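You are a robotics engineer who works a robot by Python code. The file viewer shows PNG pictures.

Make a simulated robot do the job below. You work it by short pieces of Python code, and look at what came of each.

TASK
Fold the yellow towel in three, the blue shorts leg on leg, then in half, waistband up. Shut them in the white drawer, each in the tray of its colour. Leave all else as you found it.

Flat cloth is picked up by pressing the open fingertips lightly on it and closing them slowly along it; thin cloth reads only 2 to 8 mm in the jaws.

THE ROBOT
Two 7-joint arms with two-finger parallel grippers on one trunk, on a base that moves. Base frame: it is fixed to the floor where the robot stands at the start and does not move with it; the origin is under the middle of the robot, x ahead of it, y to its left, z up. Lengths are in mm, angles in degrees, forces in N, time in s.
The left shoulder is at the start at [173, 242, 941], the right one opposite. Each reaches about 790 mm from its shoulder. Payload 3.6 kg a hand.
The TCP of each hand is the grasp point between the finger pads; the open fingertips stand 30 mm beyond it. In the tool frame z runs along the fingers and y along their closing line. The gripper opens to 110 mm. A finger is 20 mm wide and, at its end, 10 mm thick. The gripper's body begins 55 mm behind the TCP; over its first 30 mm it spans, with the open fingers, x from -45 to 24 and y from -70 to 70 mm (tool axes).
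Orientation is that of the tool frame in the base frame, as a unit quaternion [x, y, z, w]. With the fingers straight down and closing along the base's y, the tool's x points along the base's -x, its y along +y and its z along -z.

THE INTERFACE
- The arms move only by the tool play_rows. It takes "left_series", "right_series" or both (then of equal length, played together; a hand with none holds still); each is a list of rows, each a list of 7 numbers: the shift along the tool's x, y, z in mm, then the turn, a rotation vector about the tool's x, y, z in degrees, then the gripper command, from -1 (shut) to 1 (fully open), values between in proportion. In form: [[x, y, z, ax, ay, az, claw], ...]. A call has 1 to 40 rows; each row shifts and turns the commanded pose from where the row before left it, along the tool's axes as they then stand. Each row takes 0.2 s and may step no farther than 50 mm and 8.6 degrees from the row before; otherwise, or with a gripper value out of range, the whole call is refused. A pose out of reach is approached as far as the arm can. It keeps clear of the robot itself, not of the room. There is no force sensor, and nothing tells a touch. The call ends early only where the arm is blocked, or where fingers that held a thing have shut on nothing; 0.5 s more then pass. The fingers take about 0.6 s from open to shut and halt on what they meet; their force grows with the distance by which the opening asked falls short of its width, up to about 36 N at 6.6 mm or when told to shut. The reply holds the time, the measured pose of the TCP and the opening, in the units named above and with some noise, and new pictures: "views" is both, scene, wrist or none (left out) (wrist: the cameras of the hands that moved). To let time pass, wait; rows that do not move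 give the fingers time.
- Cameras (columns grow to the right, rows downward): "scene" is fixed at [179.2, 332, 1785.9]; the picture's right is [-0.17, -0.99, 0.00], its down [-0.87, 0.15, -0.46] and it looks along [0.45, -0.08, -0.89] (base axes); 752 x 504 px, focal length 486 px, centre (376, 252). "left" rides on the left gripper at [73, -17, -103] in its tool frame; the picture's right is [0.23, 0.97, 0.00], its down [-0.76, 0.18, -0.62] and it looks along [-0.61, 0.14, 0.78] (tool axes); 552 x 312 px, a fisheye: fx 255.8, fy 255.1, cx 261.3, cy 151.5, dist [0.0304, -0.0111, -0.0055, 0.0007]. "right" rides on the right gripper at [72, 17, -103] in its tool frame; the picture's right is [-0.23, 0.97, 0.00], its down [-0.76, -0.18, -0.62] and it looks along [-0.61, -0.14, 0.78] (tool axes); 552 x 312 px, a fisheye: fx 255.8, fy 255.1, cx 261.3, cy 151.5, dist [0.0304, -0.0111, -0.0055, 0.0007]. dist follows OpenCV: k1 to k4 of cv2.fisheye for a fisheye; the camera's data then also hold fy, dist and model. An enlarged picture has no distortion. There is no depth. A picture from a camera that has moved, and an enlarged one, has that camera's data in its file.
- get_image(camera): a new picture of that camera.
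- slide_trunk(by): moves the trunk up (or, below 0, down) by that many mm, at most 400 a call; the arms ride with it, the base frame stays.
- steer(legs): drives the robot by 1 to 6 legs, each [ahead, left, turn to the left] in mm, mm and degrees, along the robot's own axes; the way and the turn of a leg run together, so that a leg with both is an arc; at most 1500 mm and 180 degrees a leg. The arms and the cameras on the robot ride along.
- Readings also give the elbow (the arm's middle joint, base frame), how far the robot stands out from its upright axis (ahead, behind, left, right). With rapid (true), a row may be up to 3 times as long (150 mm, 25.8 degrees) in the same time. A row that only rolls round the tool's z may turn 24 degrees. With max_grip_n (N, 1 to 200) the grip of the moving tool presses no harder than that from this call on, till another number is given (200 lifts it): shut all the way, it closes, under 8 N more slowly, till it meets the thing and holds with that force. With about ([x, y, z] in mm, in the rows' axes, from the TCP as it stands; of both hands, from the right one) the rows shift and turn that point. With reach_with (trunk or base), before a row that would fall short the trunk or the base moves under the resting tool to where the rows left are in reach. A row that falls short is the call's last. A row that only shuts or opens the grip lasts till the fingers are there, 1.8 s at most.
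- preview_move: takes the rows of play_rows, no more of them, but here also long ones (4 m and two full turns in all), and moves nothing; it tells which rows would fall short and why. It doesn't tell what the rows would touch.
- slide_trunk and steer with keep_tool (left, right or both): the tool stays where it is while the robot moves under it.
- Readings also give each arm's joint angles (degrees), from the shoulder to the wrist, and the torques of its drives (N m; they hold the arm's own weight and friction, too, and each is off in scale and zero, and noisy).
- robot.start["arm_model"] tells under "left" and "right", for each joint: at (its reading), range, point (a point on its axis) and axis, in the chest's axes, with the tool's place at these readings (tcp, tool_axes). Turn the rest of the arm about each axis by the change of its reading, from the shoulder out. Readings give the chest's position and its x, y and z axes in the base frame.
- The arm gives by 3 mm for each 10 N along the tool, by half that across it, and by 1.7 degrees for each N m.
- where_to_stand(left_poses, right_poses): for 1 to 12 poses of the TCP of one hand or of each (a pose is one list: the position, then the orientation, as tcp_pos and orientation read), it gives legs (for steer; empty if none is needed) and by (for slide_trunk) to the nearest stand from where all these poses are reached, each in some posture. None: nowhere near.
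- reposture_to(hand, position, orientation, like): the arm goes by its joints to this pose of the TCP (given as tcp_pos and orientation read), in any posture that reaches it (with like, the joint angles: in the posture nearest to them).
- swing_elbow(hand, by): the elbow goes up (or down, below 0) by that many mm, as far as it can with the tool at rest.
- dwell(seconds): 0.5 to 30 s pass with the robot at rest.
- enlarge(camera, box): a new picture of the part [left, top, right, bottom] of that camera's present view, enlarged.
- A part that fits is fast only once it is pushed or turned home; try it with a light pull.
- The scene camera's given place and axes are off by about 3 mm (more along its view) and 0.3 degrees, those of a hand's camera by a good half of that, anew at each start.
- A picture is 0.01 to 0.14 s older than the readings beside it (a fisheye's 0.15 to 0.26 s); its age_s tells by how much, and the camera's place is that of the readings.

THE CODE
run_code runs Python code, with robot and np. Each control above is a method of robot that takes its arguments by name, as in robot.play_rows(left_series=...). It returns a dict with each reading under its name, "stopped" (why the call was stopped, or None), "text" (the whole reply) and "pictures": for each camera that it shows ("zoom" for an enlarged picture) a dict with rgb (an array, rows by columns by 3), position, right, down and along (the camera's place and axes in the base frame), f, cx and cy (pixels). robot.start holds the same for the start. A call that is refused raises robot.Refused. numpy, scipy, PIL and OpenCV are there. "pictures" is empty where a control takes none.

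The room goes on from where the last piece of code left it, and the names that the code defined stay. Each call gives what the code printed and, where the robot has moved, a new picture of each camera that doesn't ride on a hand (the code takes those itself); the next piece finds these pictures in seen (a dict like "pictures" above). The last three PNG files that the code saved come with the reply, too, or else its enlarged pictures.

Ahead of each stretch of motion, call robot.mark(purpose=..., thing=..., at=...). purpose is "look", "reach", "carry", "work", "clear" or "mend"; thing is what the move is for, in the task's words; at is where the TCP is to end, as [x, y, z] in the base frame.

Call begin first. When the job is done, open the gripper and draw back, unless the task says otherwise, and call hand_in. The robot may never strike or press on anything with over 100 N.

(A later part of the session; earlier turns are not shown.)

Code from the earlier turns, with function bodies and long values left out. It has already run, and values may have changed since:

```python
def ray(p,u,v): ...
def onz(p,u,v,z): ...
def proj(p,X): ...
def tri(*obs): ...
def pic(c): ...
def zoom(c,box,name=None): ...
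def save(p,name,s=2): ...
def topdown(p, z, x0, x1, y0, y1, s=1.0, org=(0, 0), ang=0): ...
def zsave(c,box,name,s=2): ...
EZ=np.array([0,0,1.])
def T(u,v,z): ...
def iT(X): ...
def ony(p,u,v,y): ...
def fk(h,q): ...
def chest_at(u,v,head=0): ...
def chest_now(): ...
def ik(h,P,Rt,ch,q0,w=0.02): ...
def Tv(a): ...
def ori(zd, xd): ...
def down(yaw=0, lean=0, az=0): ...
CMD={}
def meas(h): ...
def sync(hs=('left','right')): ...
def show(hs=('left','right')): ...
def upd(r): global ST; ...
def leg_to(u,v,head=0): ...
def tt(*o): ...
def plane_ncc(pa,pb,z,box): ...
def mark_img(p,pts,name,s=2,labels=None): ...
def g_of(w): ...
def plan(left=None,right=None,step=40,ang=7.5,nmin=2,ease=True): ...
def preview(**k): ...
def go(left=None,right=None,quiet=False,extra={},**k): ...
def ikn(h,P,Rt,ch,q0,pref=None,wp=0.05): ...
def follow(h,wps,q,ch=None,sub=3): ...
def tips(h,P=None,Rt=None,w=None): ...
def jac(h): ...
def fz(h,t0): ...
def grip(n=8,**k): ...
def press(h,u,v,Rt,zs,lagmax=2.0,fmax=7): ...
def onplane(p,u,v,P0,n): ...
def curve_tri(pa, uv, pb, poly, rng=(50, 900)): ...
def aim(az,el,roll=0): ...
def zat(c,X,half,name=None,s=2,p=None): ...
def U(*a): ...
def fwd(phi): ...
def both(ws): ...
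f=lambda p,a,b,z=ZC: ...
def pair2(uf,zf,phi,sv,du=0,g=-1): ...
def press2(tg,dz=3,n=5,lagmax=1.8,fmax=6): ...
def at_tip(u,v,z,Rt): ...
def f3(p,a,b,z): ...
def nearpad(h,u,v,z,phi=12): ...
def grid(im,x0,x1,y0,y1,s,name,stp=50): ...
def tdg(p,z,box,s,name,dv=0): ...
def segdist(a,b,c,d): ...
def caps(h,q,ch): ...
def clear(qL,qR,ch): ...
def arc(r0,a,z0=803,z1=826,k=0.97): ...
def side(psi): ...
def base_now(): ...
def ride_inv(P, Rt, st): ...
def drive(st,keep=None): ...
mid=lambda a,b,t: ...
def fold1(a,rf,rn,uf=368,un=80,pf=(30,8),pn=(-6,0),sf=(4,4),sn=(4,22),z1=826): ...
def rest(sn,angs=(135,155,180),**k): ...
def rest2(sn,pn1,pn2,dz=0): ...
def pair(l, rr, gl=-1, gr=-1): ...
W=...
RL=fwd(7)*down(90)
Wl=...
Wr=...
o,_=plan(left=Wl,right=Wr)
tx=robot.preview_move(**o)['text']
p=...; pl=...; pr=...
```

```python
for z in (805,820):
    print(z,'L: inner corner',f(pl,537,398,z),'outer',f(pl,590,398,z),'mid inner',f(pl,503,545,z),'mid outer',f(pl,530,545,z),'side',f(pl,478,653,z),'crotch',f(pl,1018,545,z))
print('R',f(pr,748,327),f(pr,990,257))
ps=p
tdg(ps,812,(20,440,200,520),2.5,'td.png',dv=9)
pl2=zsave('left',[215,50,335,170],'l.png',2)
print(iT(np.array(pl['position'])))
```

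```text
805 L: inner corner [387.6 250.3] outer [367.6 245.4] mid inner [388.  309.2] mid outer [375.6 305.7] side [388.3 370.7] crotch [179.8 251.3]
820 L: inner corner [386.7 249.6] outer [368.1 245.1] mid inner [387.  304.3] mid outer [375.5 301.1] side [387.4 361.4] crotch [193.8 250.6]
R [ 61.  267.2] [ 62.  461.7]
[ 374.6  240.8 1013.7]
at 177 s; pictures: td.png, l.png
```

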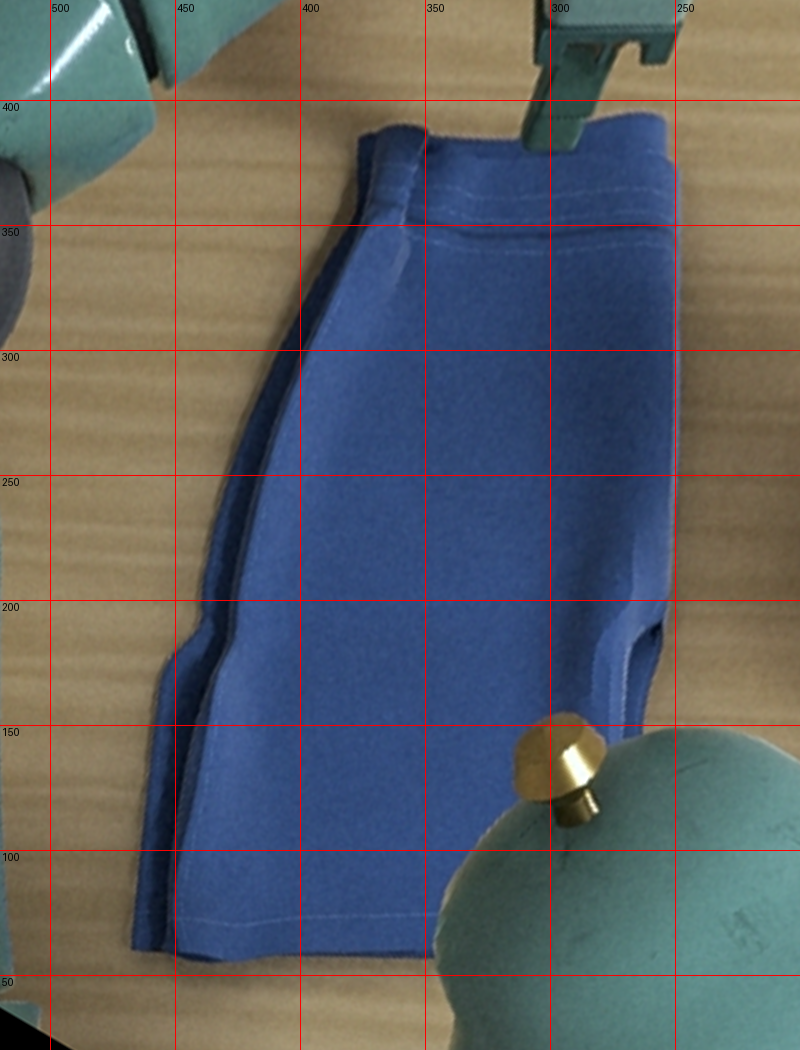

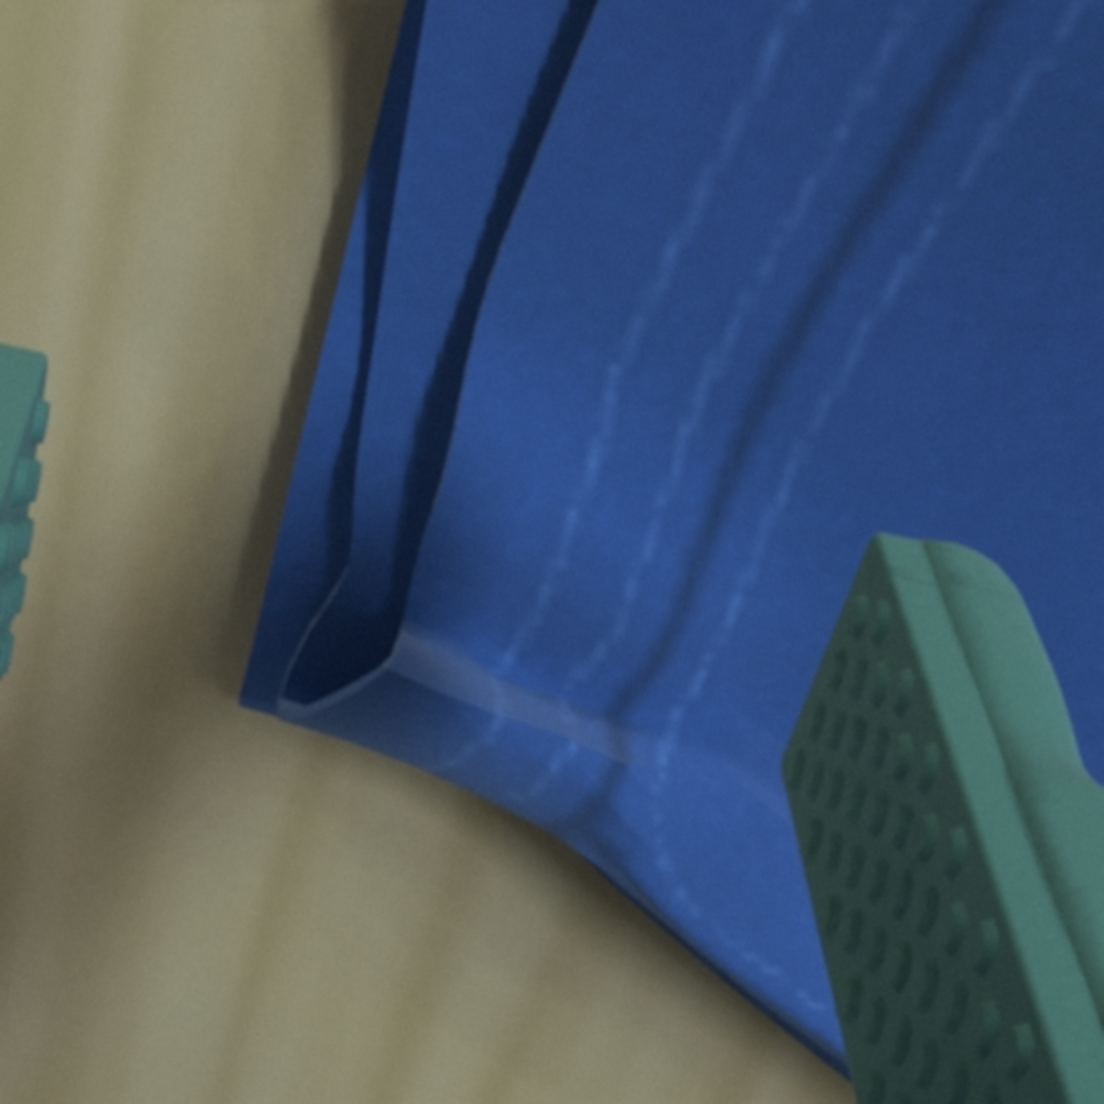

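```python
RL=fwd(-4)*down(90)
Pw=at_tip(365,318,809,RL)
robot.mark(purpose="reach",thing="blue shorts",at=[float(x) for x in Pw-6*EZ])
r=go(left=[(Pw+30*EZ,RL,g_of(60)),(Pw,RL,g_of(60))],step=20)
press2(['left'],dz=3,n=4,lagmax=1.8,fmax=6)
show(['left'])
pl2=zsave('left',[170,40,350,180],'l.png',2)
```

```text
5 rows
left tcp [367.1 318.1 838.2] err [ 0.   0.1 -0.7] 0.5 z [-0.07, -0.01, -1.0] x [0.0, -1.0, 0.01] w 58.3
    q [123.7, 17.5, -87.6, 64.7, -124.1, 123.5, -72.3] elbow [211.2 551.6 987. ] tau [19.11, 0.04, 6.41, -0.68, 0.08, 0.02, -0.01]
t 178.4 robot [-317.3  351. ] -12.2 chest [-166.8  318.3  949.5] stopped None
left 835.9 835.7 0.5 0.5
left 832.9 835.1 2.9 6.0
left tcp [366.1 317.2 835.1] err [-1.  -0.8  2.2] 0.5 z [-0.07, -0.01, -1.0] x [0.0, -1.0, 0.01] w 60.8
    q [123.3, 17.5, -87.5, 65.0, -124.2, 123.0, -71.8] elbow [211.1 551.5 985.2] tau [16.19, 0.48, 4.53, -0.45, -0.42, -0.32, 0.02]
t 179.6 robot [-317.3  351. ] -12.2 chest [-167.1  318.1  949.9] stopped None
at 180 s; pictures: scene, l.png
```

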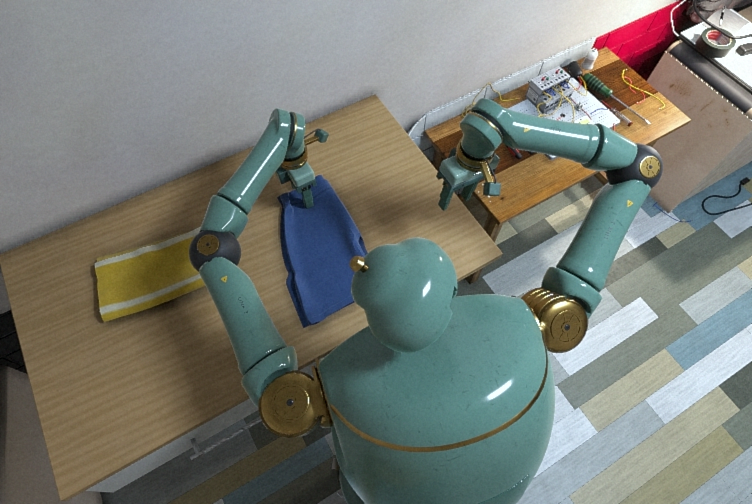

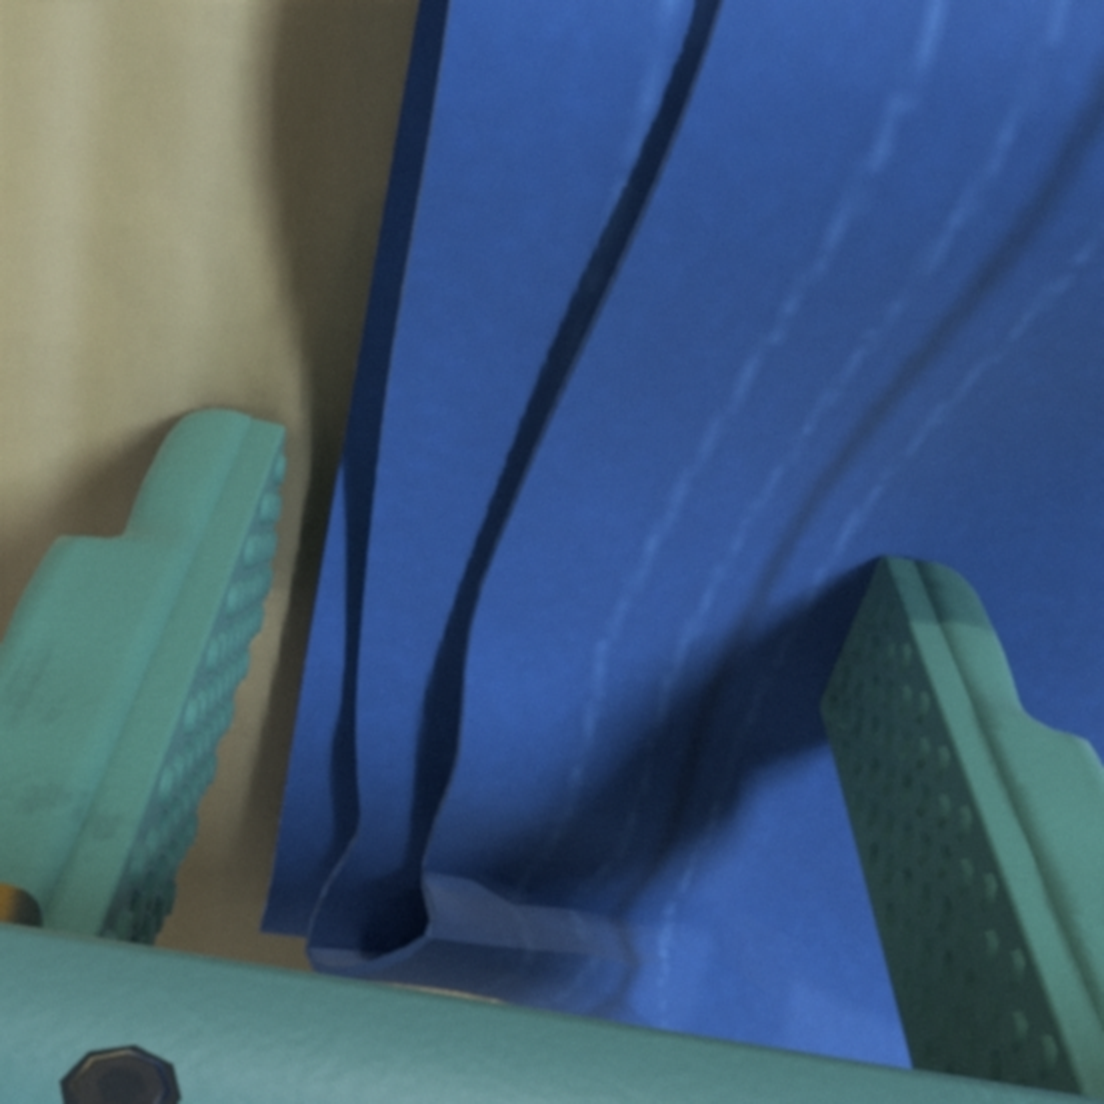

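```python
R1=fwd(-7)*down(90);R2=fwd(-10)*down(90)
robot.mark(purpose="work",thing="blue shorts",at=[float(x) for x in at_tip(340,318,803,R2)])
r=go(left=[(at_tip(361,318,802.3,R1),R1,g_of(51)),(at_tip(352,318,802.3,R2),R2,g_of(32)),(at_tip(339,318,803,R2),R2,-1)],nmin=10,ease=False,step=10,ang=20)
pl2=zsave('left',[170,40,350,180],'l.png',2)
p=zsave('scene',[250,140,370,260],'s.png',2)
```

```text
10 rows
left tcp [345.4 317.3 835.4] err [ 1.2 -0.7  2.9] 0.2 z [-0.17, -0.0, -0.99] x [0.0, -1.0, 0.0] w 8.4
    q [122.8, 17.7, -86.7, 65.6, -122.9, 128.4, -73.6] elbow [212.2 552.  980.9] tau [14.14, -0.46, 4.17, 0.06, 0.34, 0.26, 0.01]
t 182.2 robot [-317.3  351. ] -12.2 chest [-166.4  318.1  948.8] stopped None
at 182 s; pictures: scene, l.png, s.png
```

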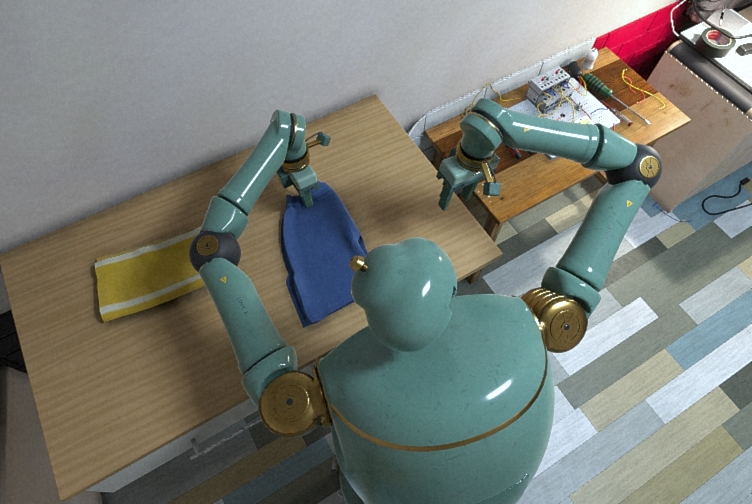

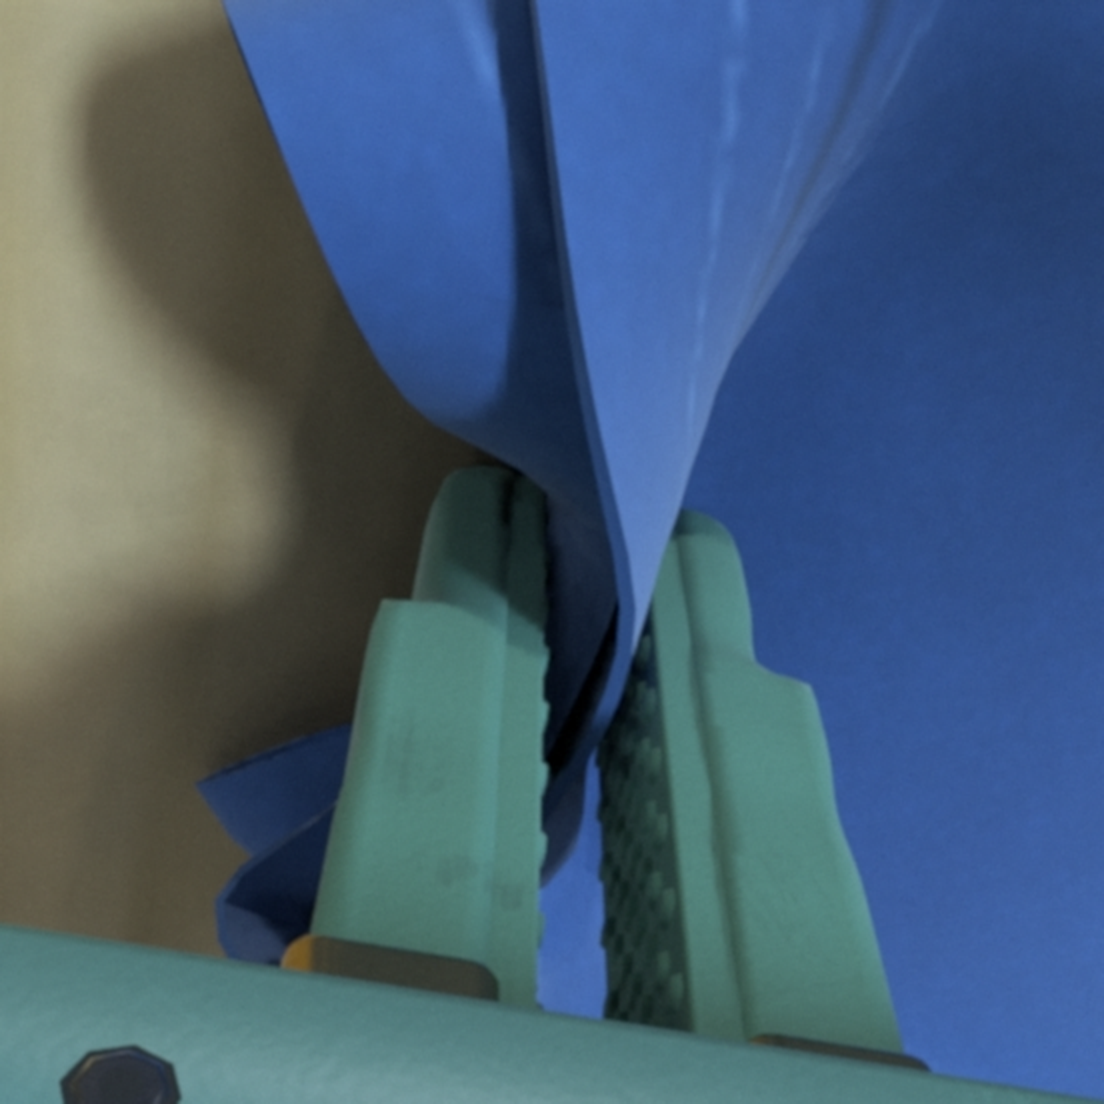

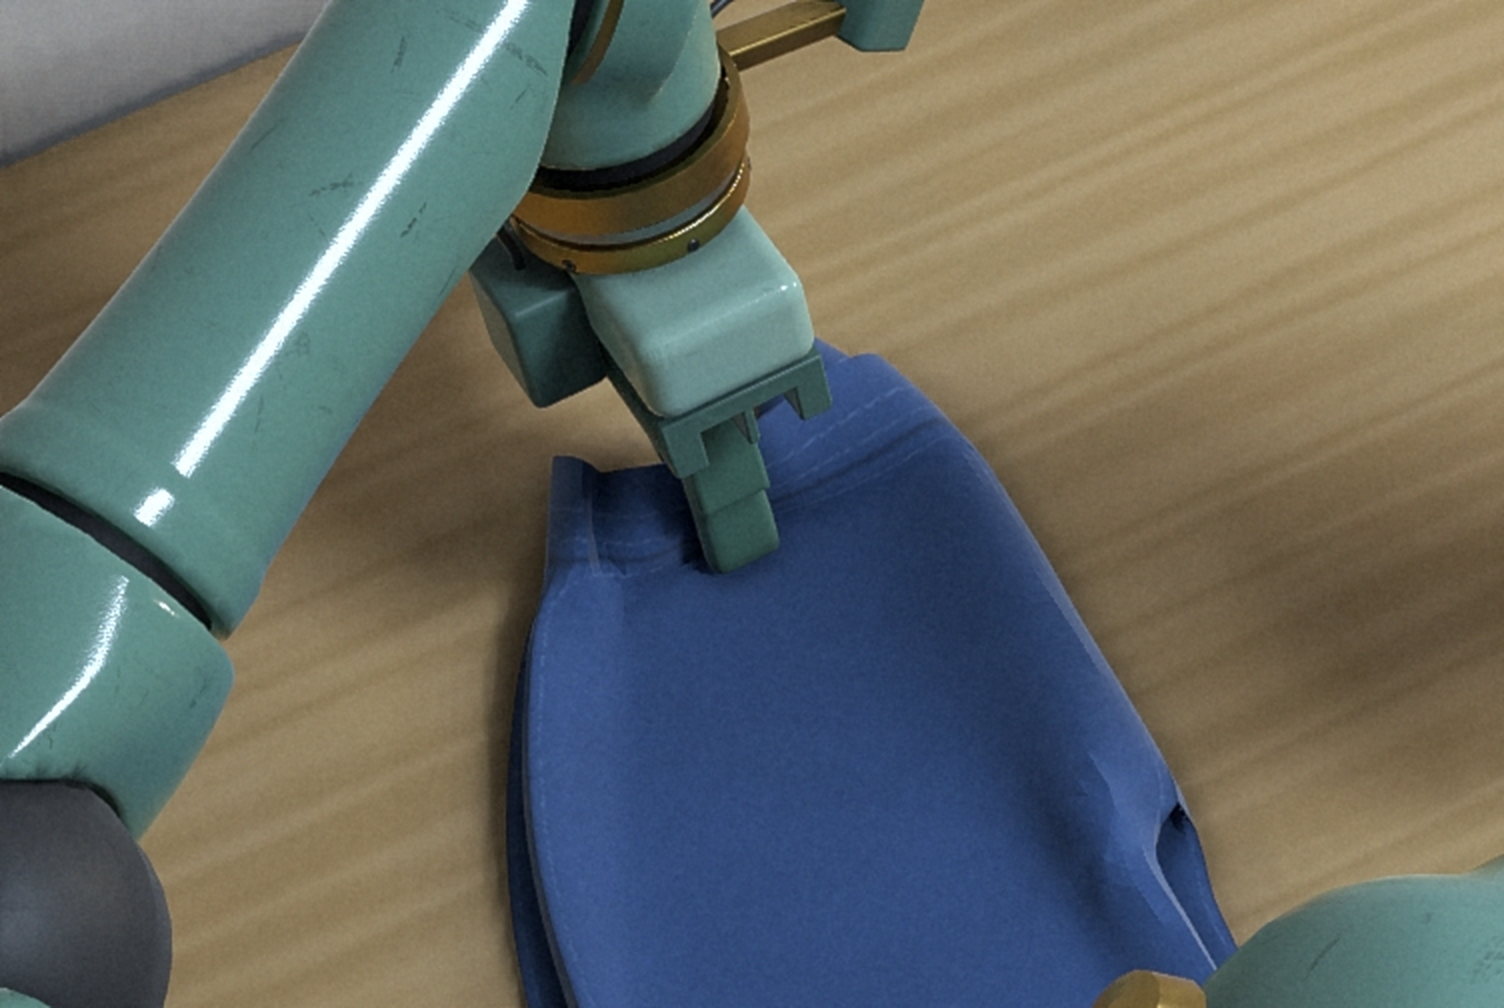

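```python
def wl(u,z,phi,v=318,g=-1,yaw=90,h='left'):
    Rt=fwd(phi)*down(yaw);return (at_tip(u,v,z,Rt),Rt,g)
W1=[wl(330,840,-10),wl(296,886,-6),wl(250,912,0),wl(205,917,8)]
W2=[wl(165,897,17),wl(132,868,26),wl(112,842,33)]
o,_=plan(left=W1+W2,step=24);tx=robot.preview_move(**o)['text'];print(tx)
robot.mark(purpose="work",thing="blue shorts",at=[float(x) for x in W2[-1][0]])
r=go(left=W1,step=24)
pl=zsave('left',[60,0,480,200],'l.png',2);pr=zsave('right',[330,100,480,230],'r.png',2)
p=zsave('scene',[240,140,420,340],'s.png',2)
```

```text
every row is in reach
10 rows
left tcp [201.2 318.2 945.6] err [ 0.3  0.2 -1.1] 0.5 z [0.14, -0.01, -0.99] x [0.0, -1.0, 0.01] w 8.1
    q [133.8, 24.4, -74.5, 106.6, -126.5, 136.7, -43.6] elbow [ 194.5  592.9 1041.9] tau [14.74, -0.75, 6.12, -1.75, -0.11, -0.02, -0.03]
t 184.6 robot [-317.3  351.1] -12.2 chest [-166.5  318.4  949.7] stopped None
at 185 s; pictures: scene, l.png, r.png, s.png
```

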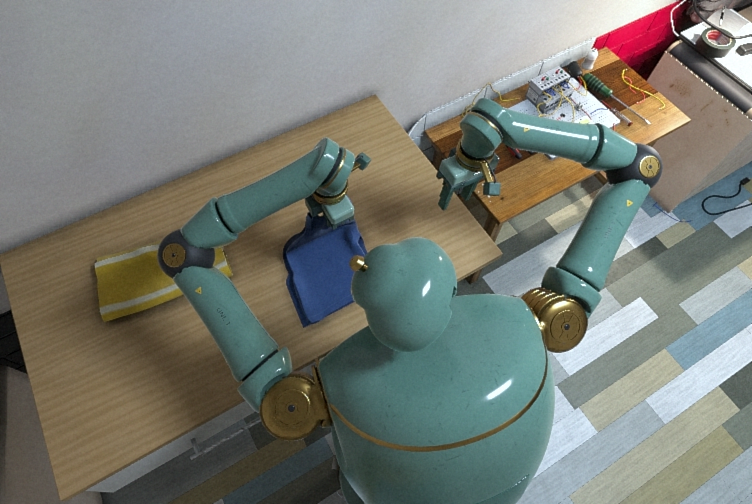

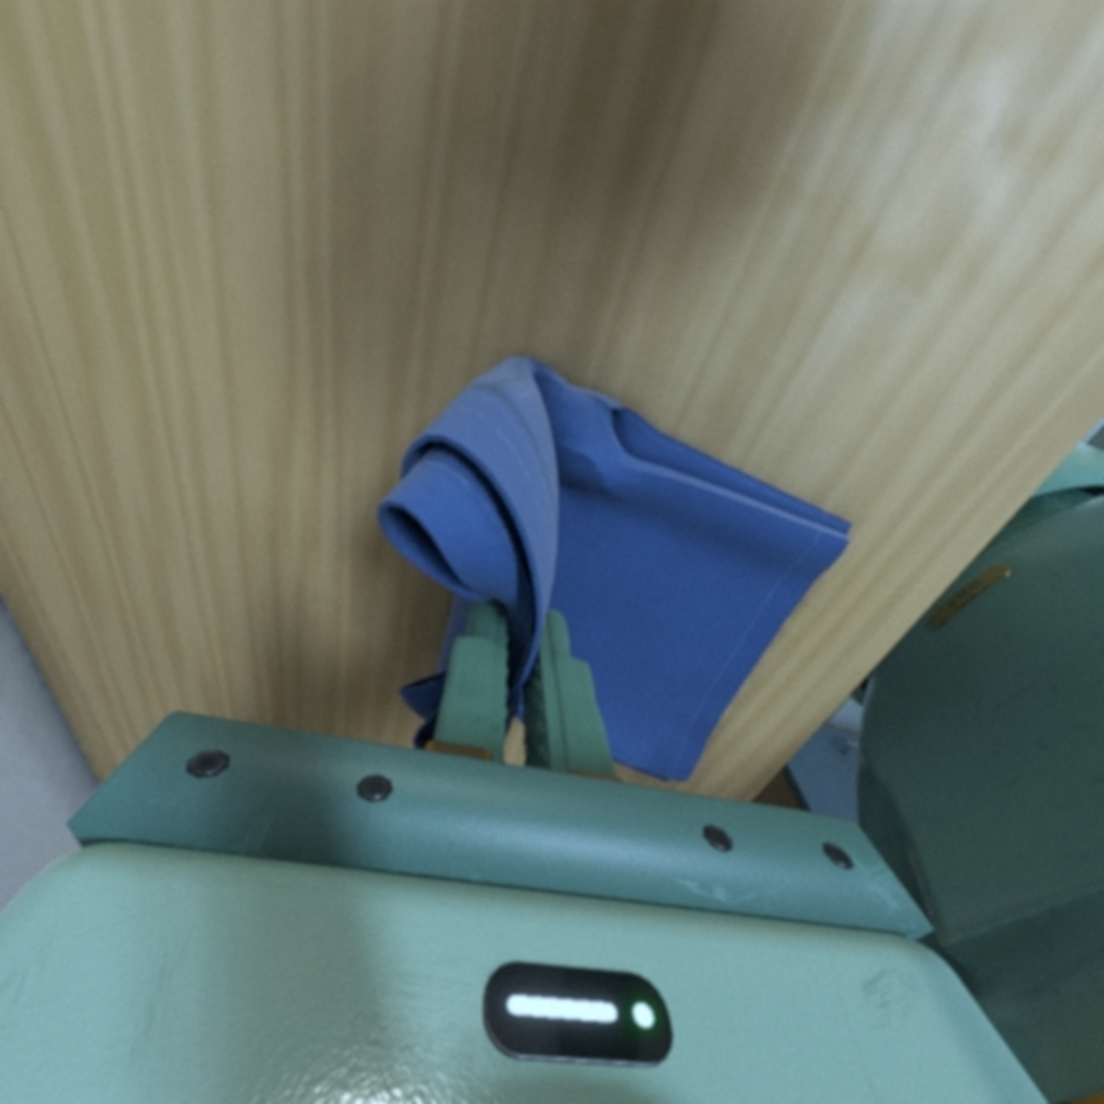

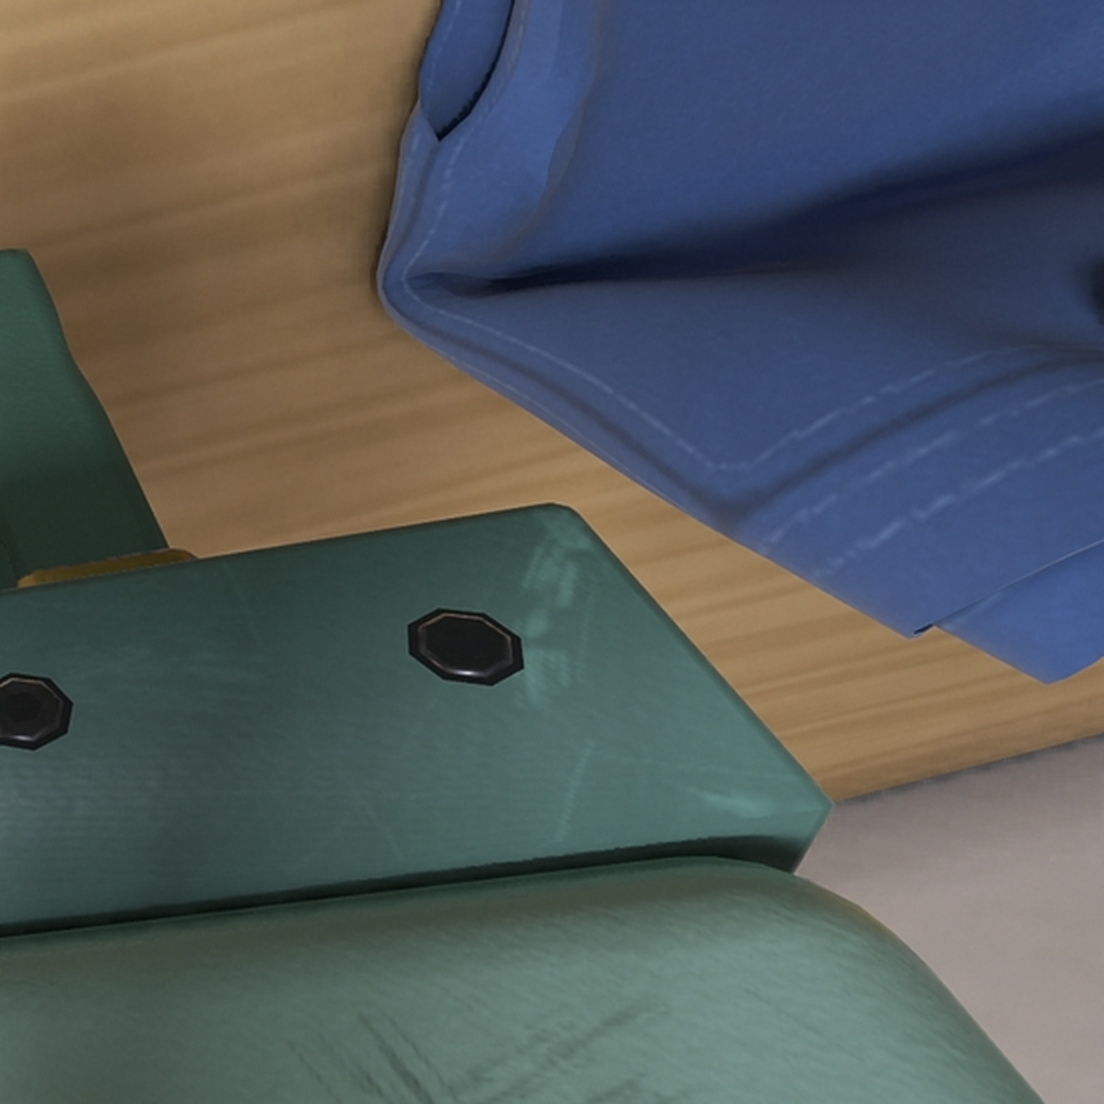

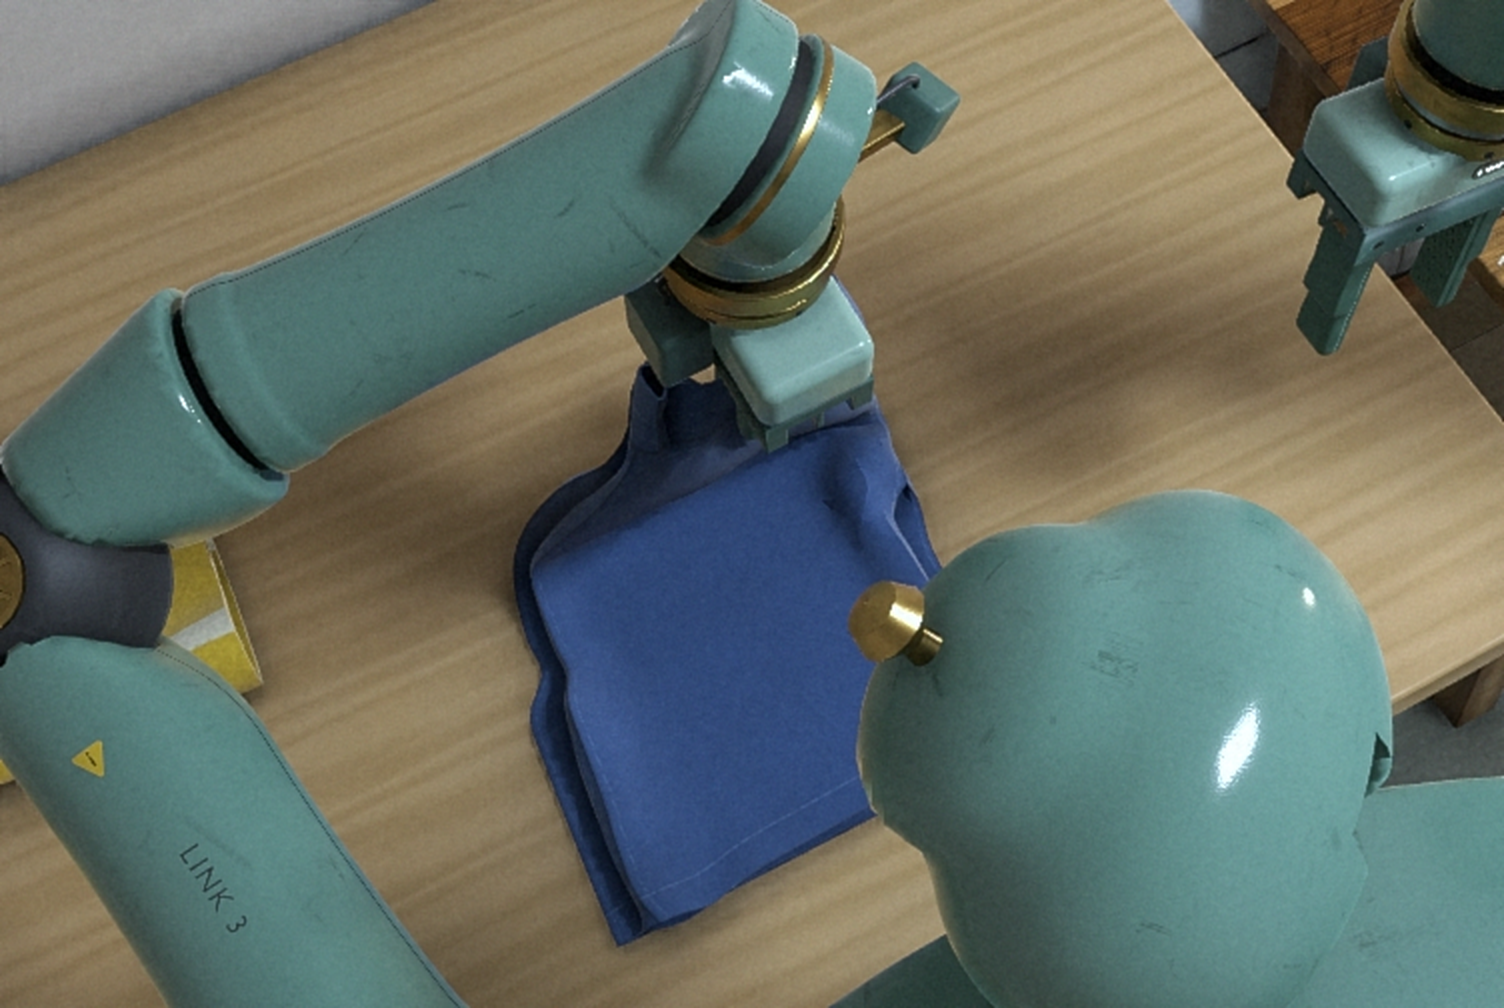

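```python
r=go(left=W2,step=22)
pl=zsave('left',[60,0,480,200],'l.png',2);pr=zsave('right',[330,60,500,230],'r.png',2)
p=zsave('scene',[240,160,420,360],'s.png',2)
```

```text
8 rows
left tcp [ 96.5 316.8 866. ] err [ 0.9 -1.2 -1.2] 0.4 z [0.54, 0.0, -0.84] x [0.01, -1.0, 0.0] w 7.8
    q [136.9, 12.0, -83.9, 139.2, -139.4, 133.8, -1.7] elbow [ 189.7  525.5 1061.9] tau [11.15, 1.46, 5.47, -1.79, -0.35, 0.01, -0.03]
t 187.0 robot [-317.3  351.1] -12.2 chest [-167.4  318.4  951.8] stopped None
at 188 s; pictures: scene, l.png, r.png, s.png
```

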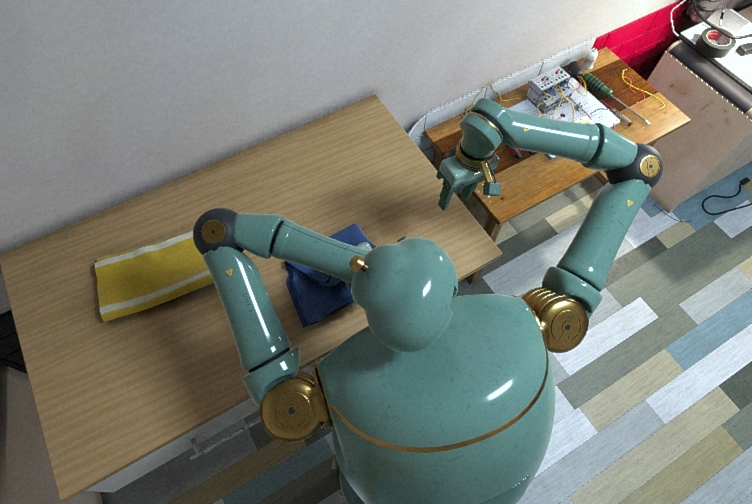

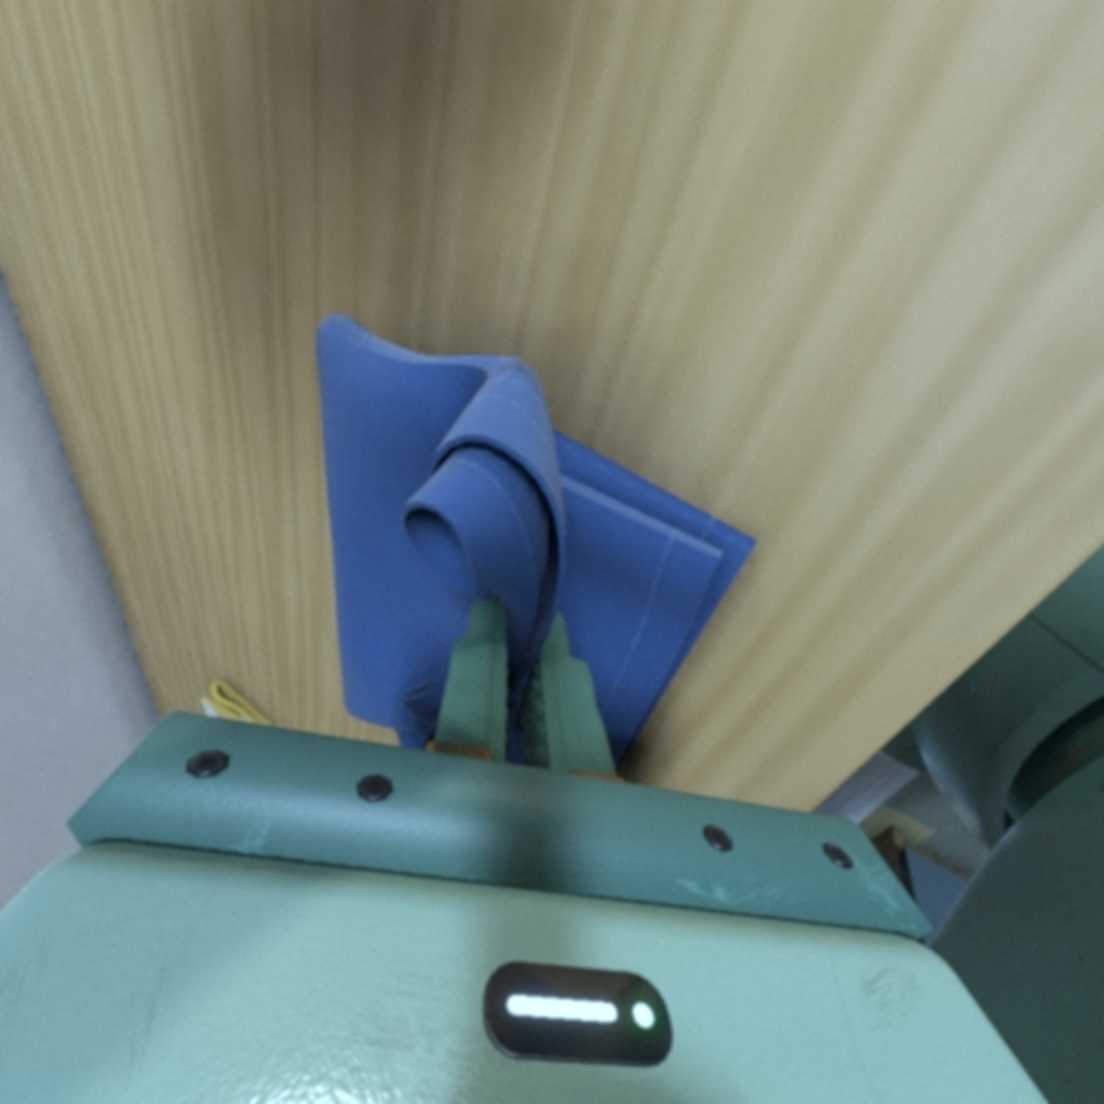

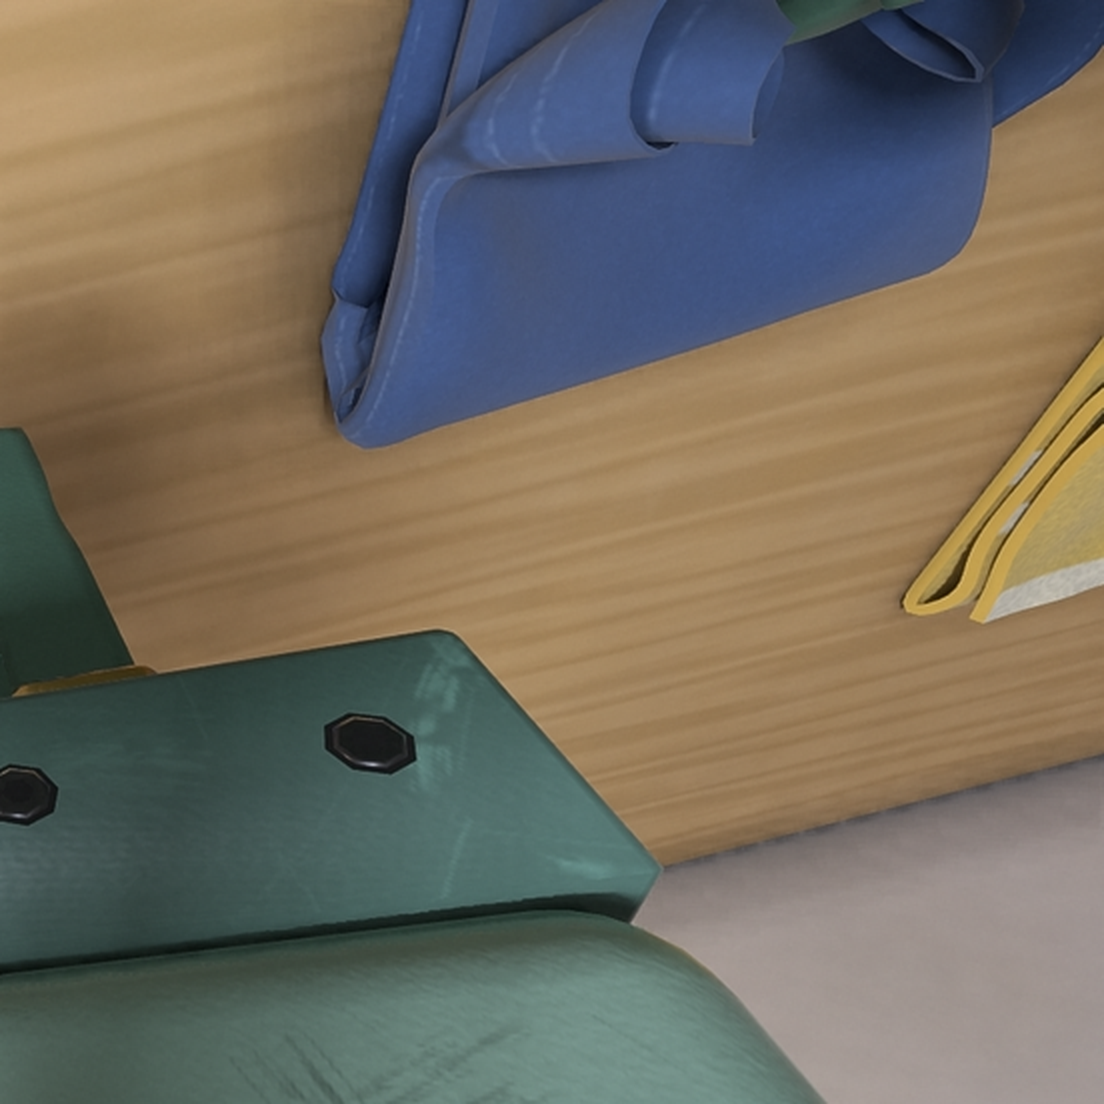

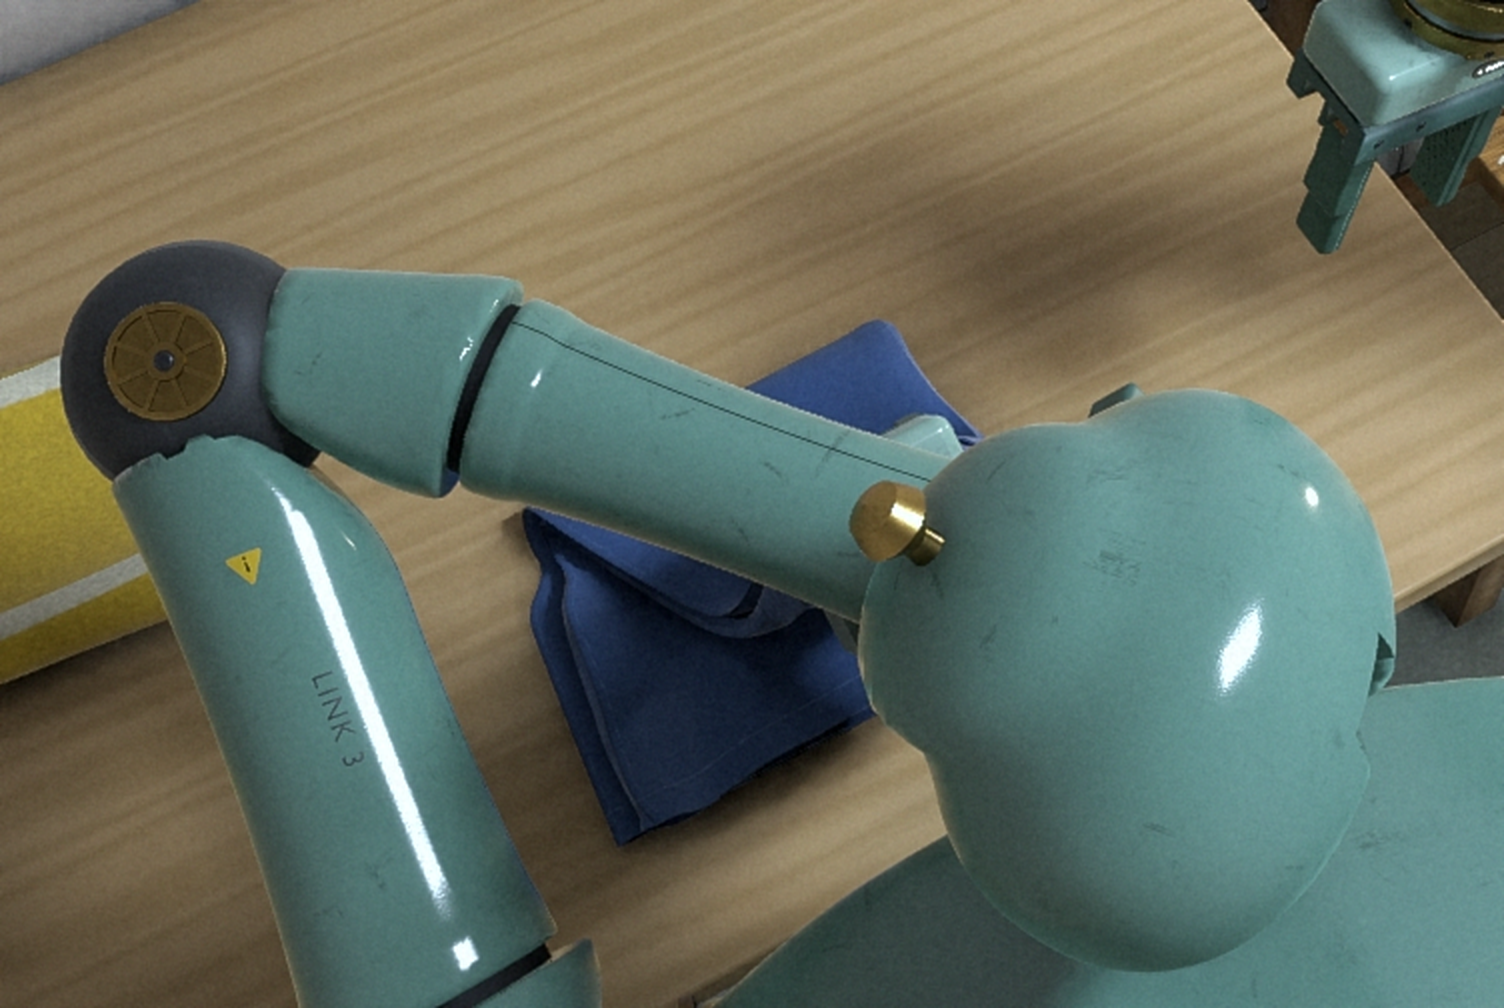

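```python
print('crease',f(pl,317,345,815),f(pl,333,560,815),f(pl,346,710,815),'hem',f(pl,756,541),f(pl,722,553,812))
print('R crease',f(pr,370,448,815),f(pr,940,268,815))
pr2=zsave('right',[350,30,480,160],'r.png',2)
```

```text
crease [239.3 260.4] [231.9 346.5] [222.  442.5] hem [ 57.6 270.9] [ 64.2 276.1]
R crease [230.3 265.4] [221.7 437.5]
at 188 s; pictures: r.png
```

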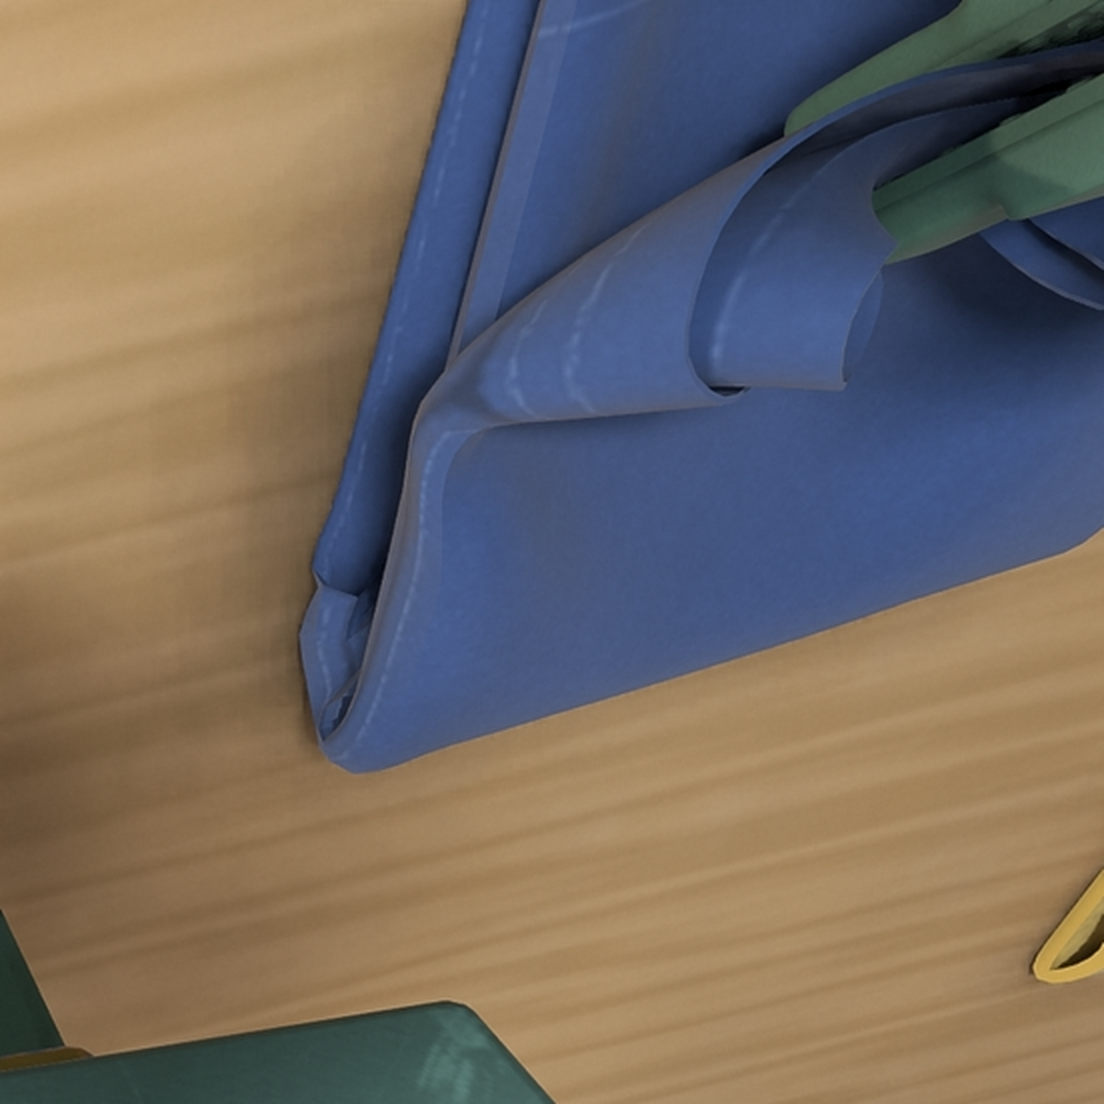

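```python
W3=[wl(104,840,31),wl(92,840,22,g=g_of(34)),wl(58,838,10,g=g_of(50))]
o,_=plan(left=W3,step=12,ang=5);tx=robot.preview_move(**o)['text'];print(tx)
if 'every row' in tx:
    r=go(left=W3,step=12,ang=5)
    pl=zsave('left',[60,0,480,200],'l.png',2);pr=zsave('right',[340,20,490,170],'r.png',2)
    p=zsave('scene',[240,160,420,360],'s.png',2)
```

```text
every row is in reach
6 rows
left tcp [ 53.7 316.3 866.9] err [ 0.9 -1.7 -0.6] 0.5 z [0.18, -0.01, -0.98] x [0.01, -1.0, 0.01] w 49.6
    q [125.1, 13.6, -71.4, 135.0, -124.2, 132.2, -3.0] elbow [ 207.2  532.4 1006. ] tau [11.42, 0.6, 5.12, -1.64, -0.22, -0.03, -0.01]
t 189.3 robot [-317.3  351. ] -12.2 chest [-167.6  318.5  951.8] stopped None
at 189 s; pictures: scene, l.png, r.png, s.png
```

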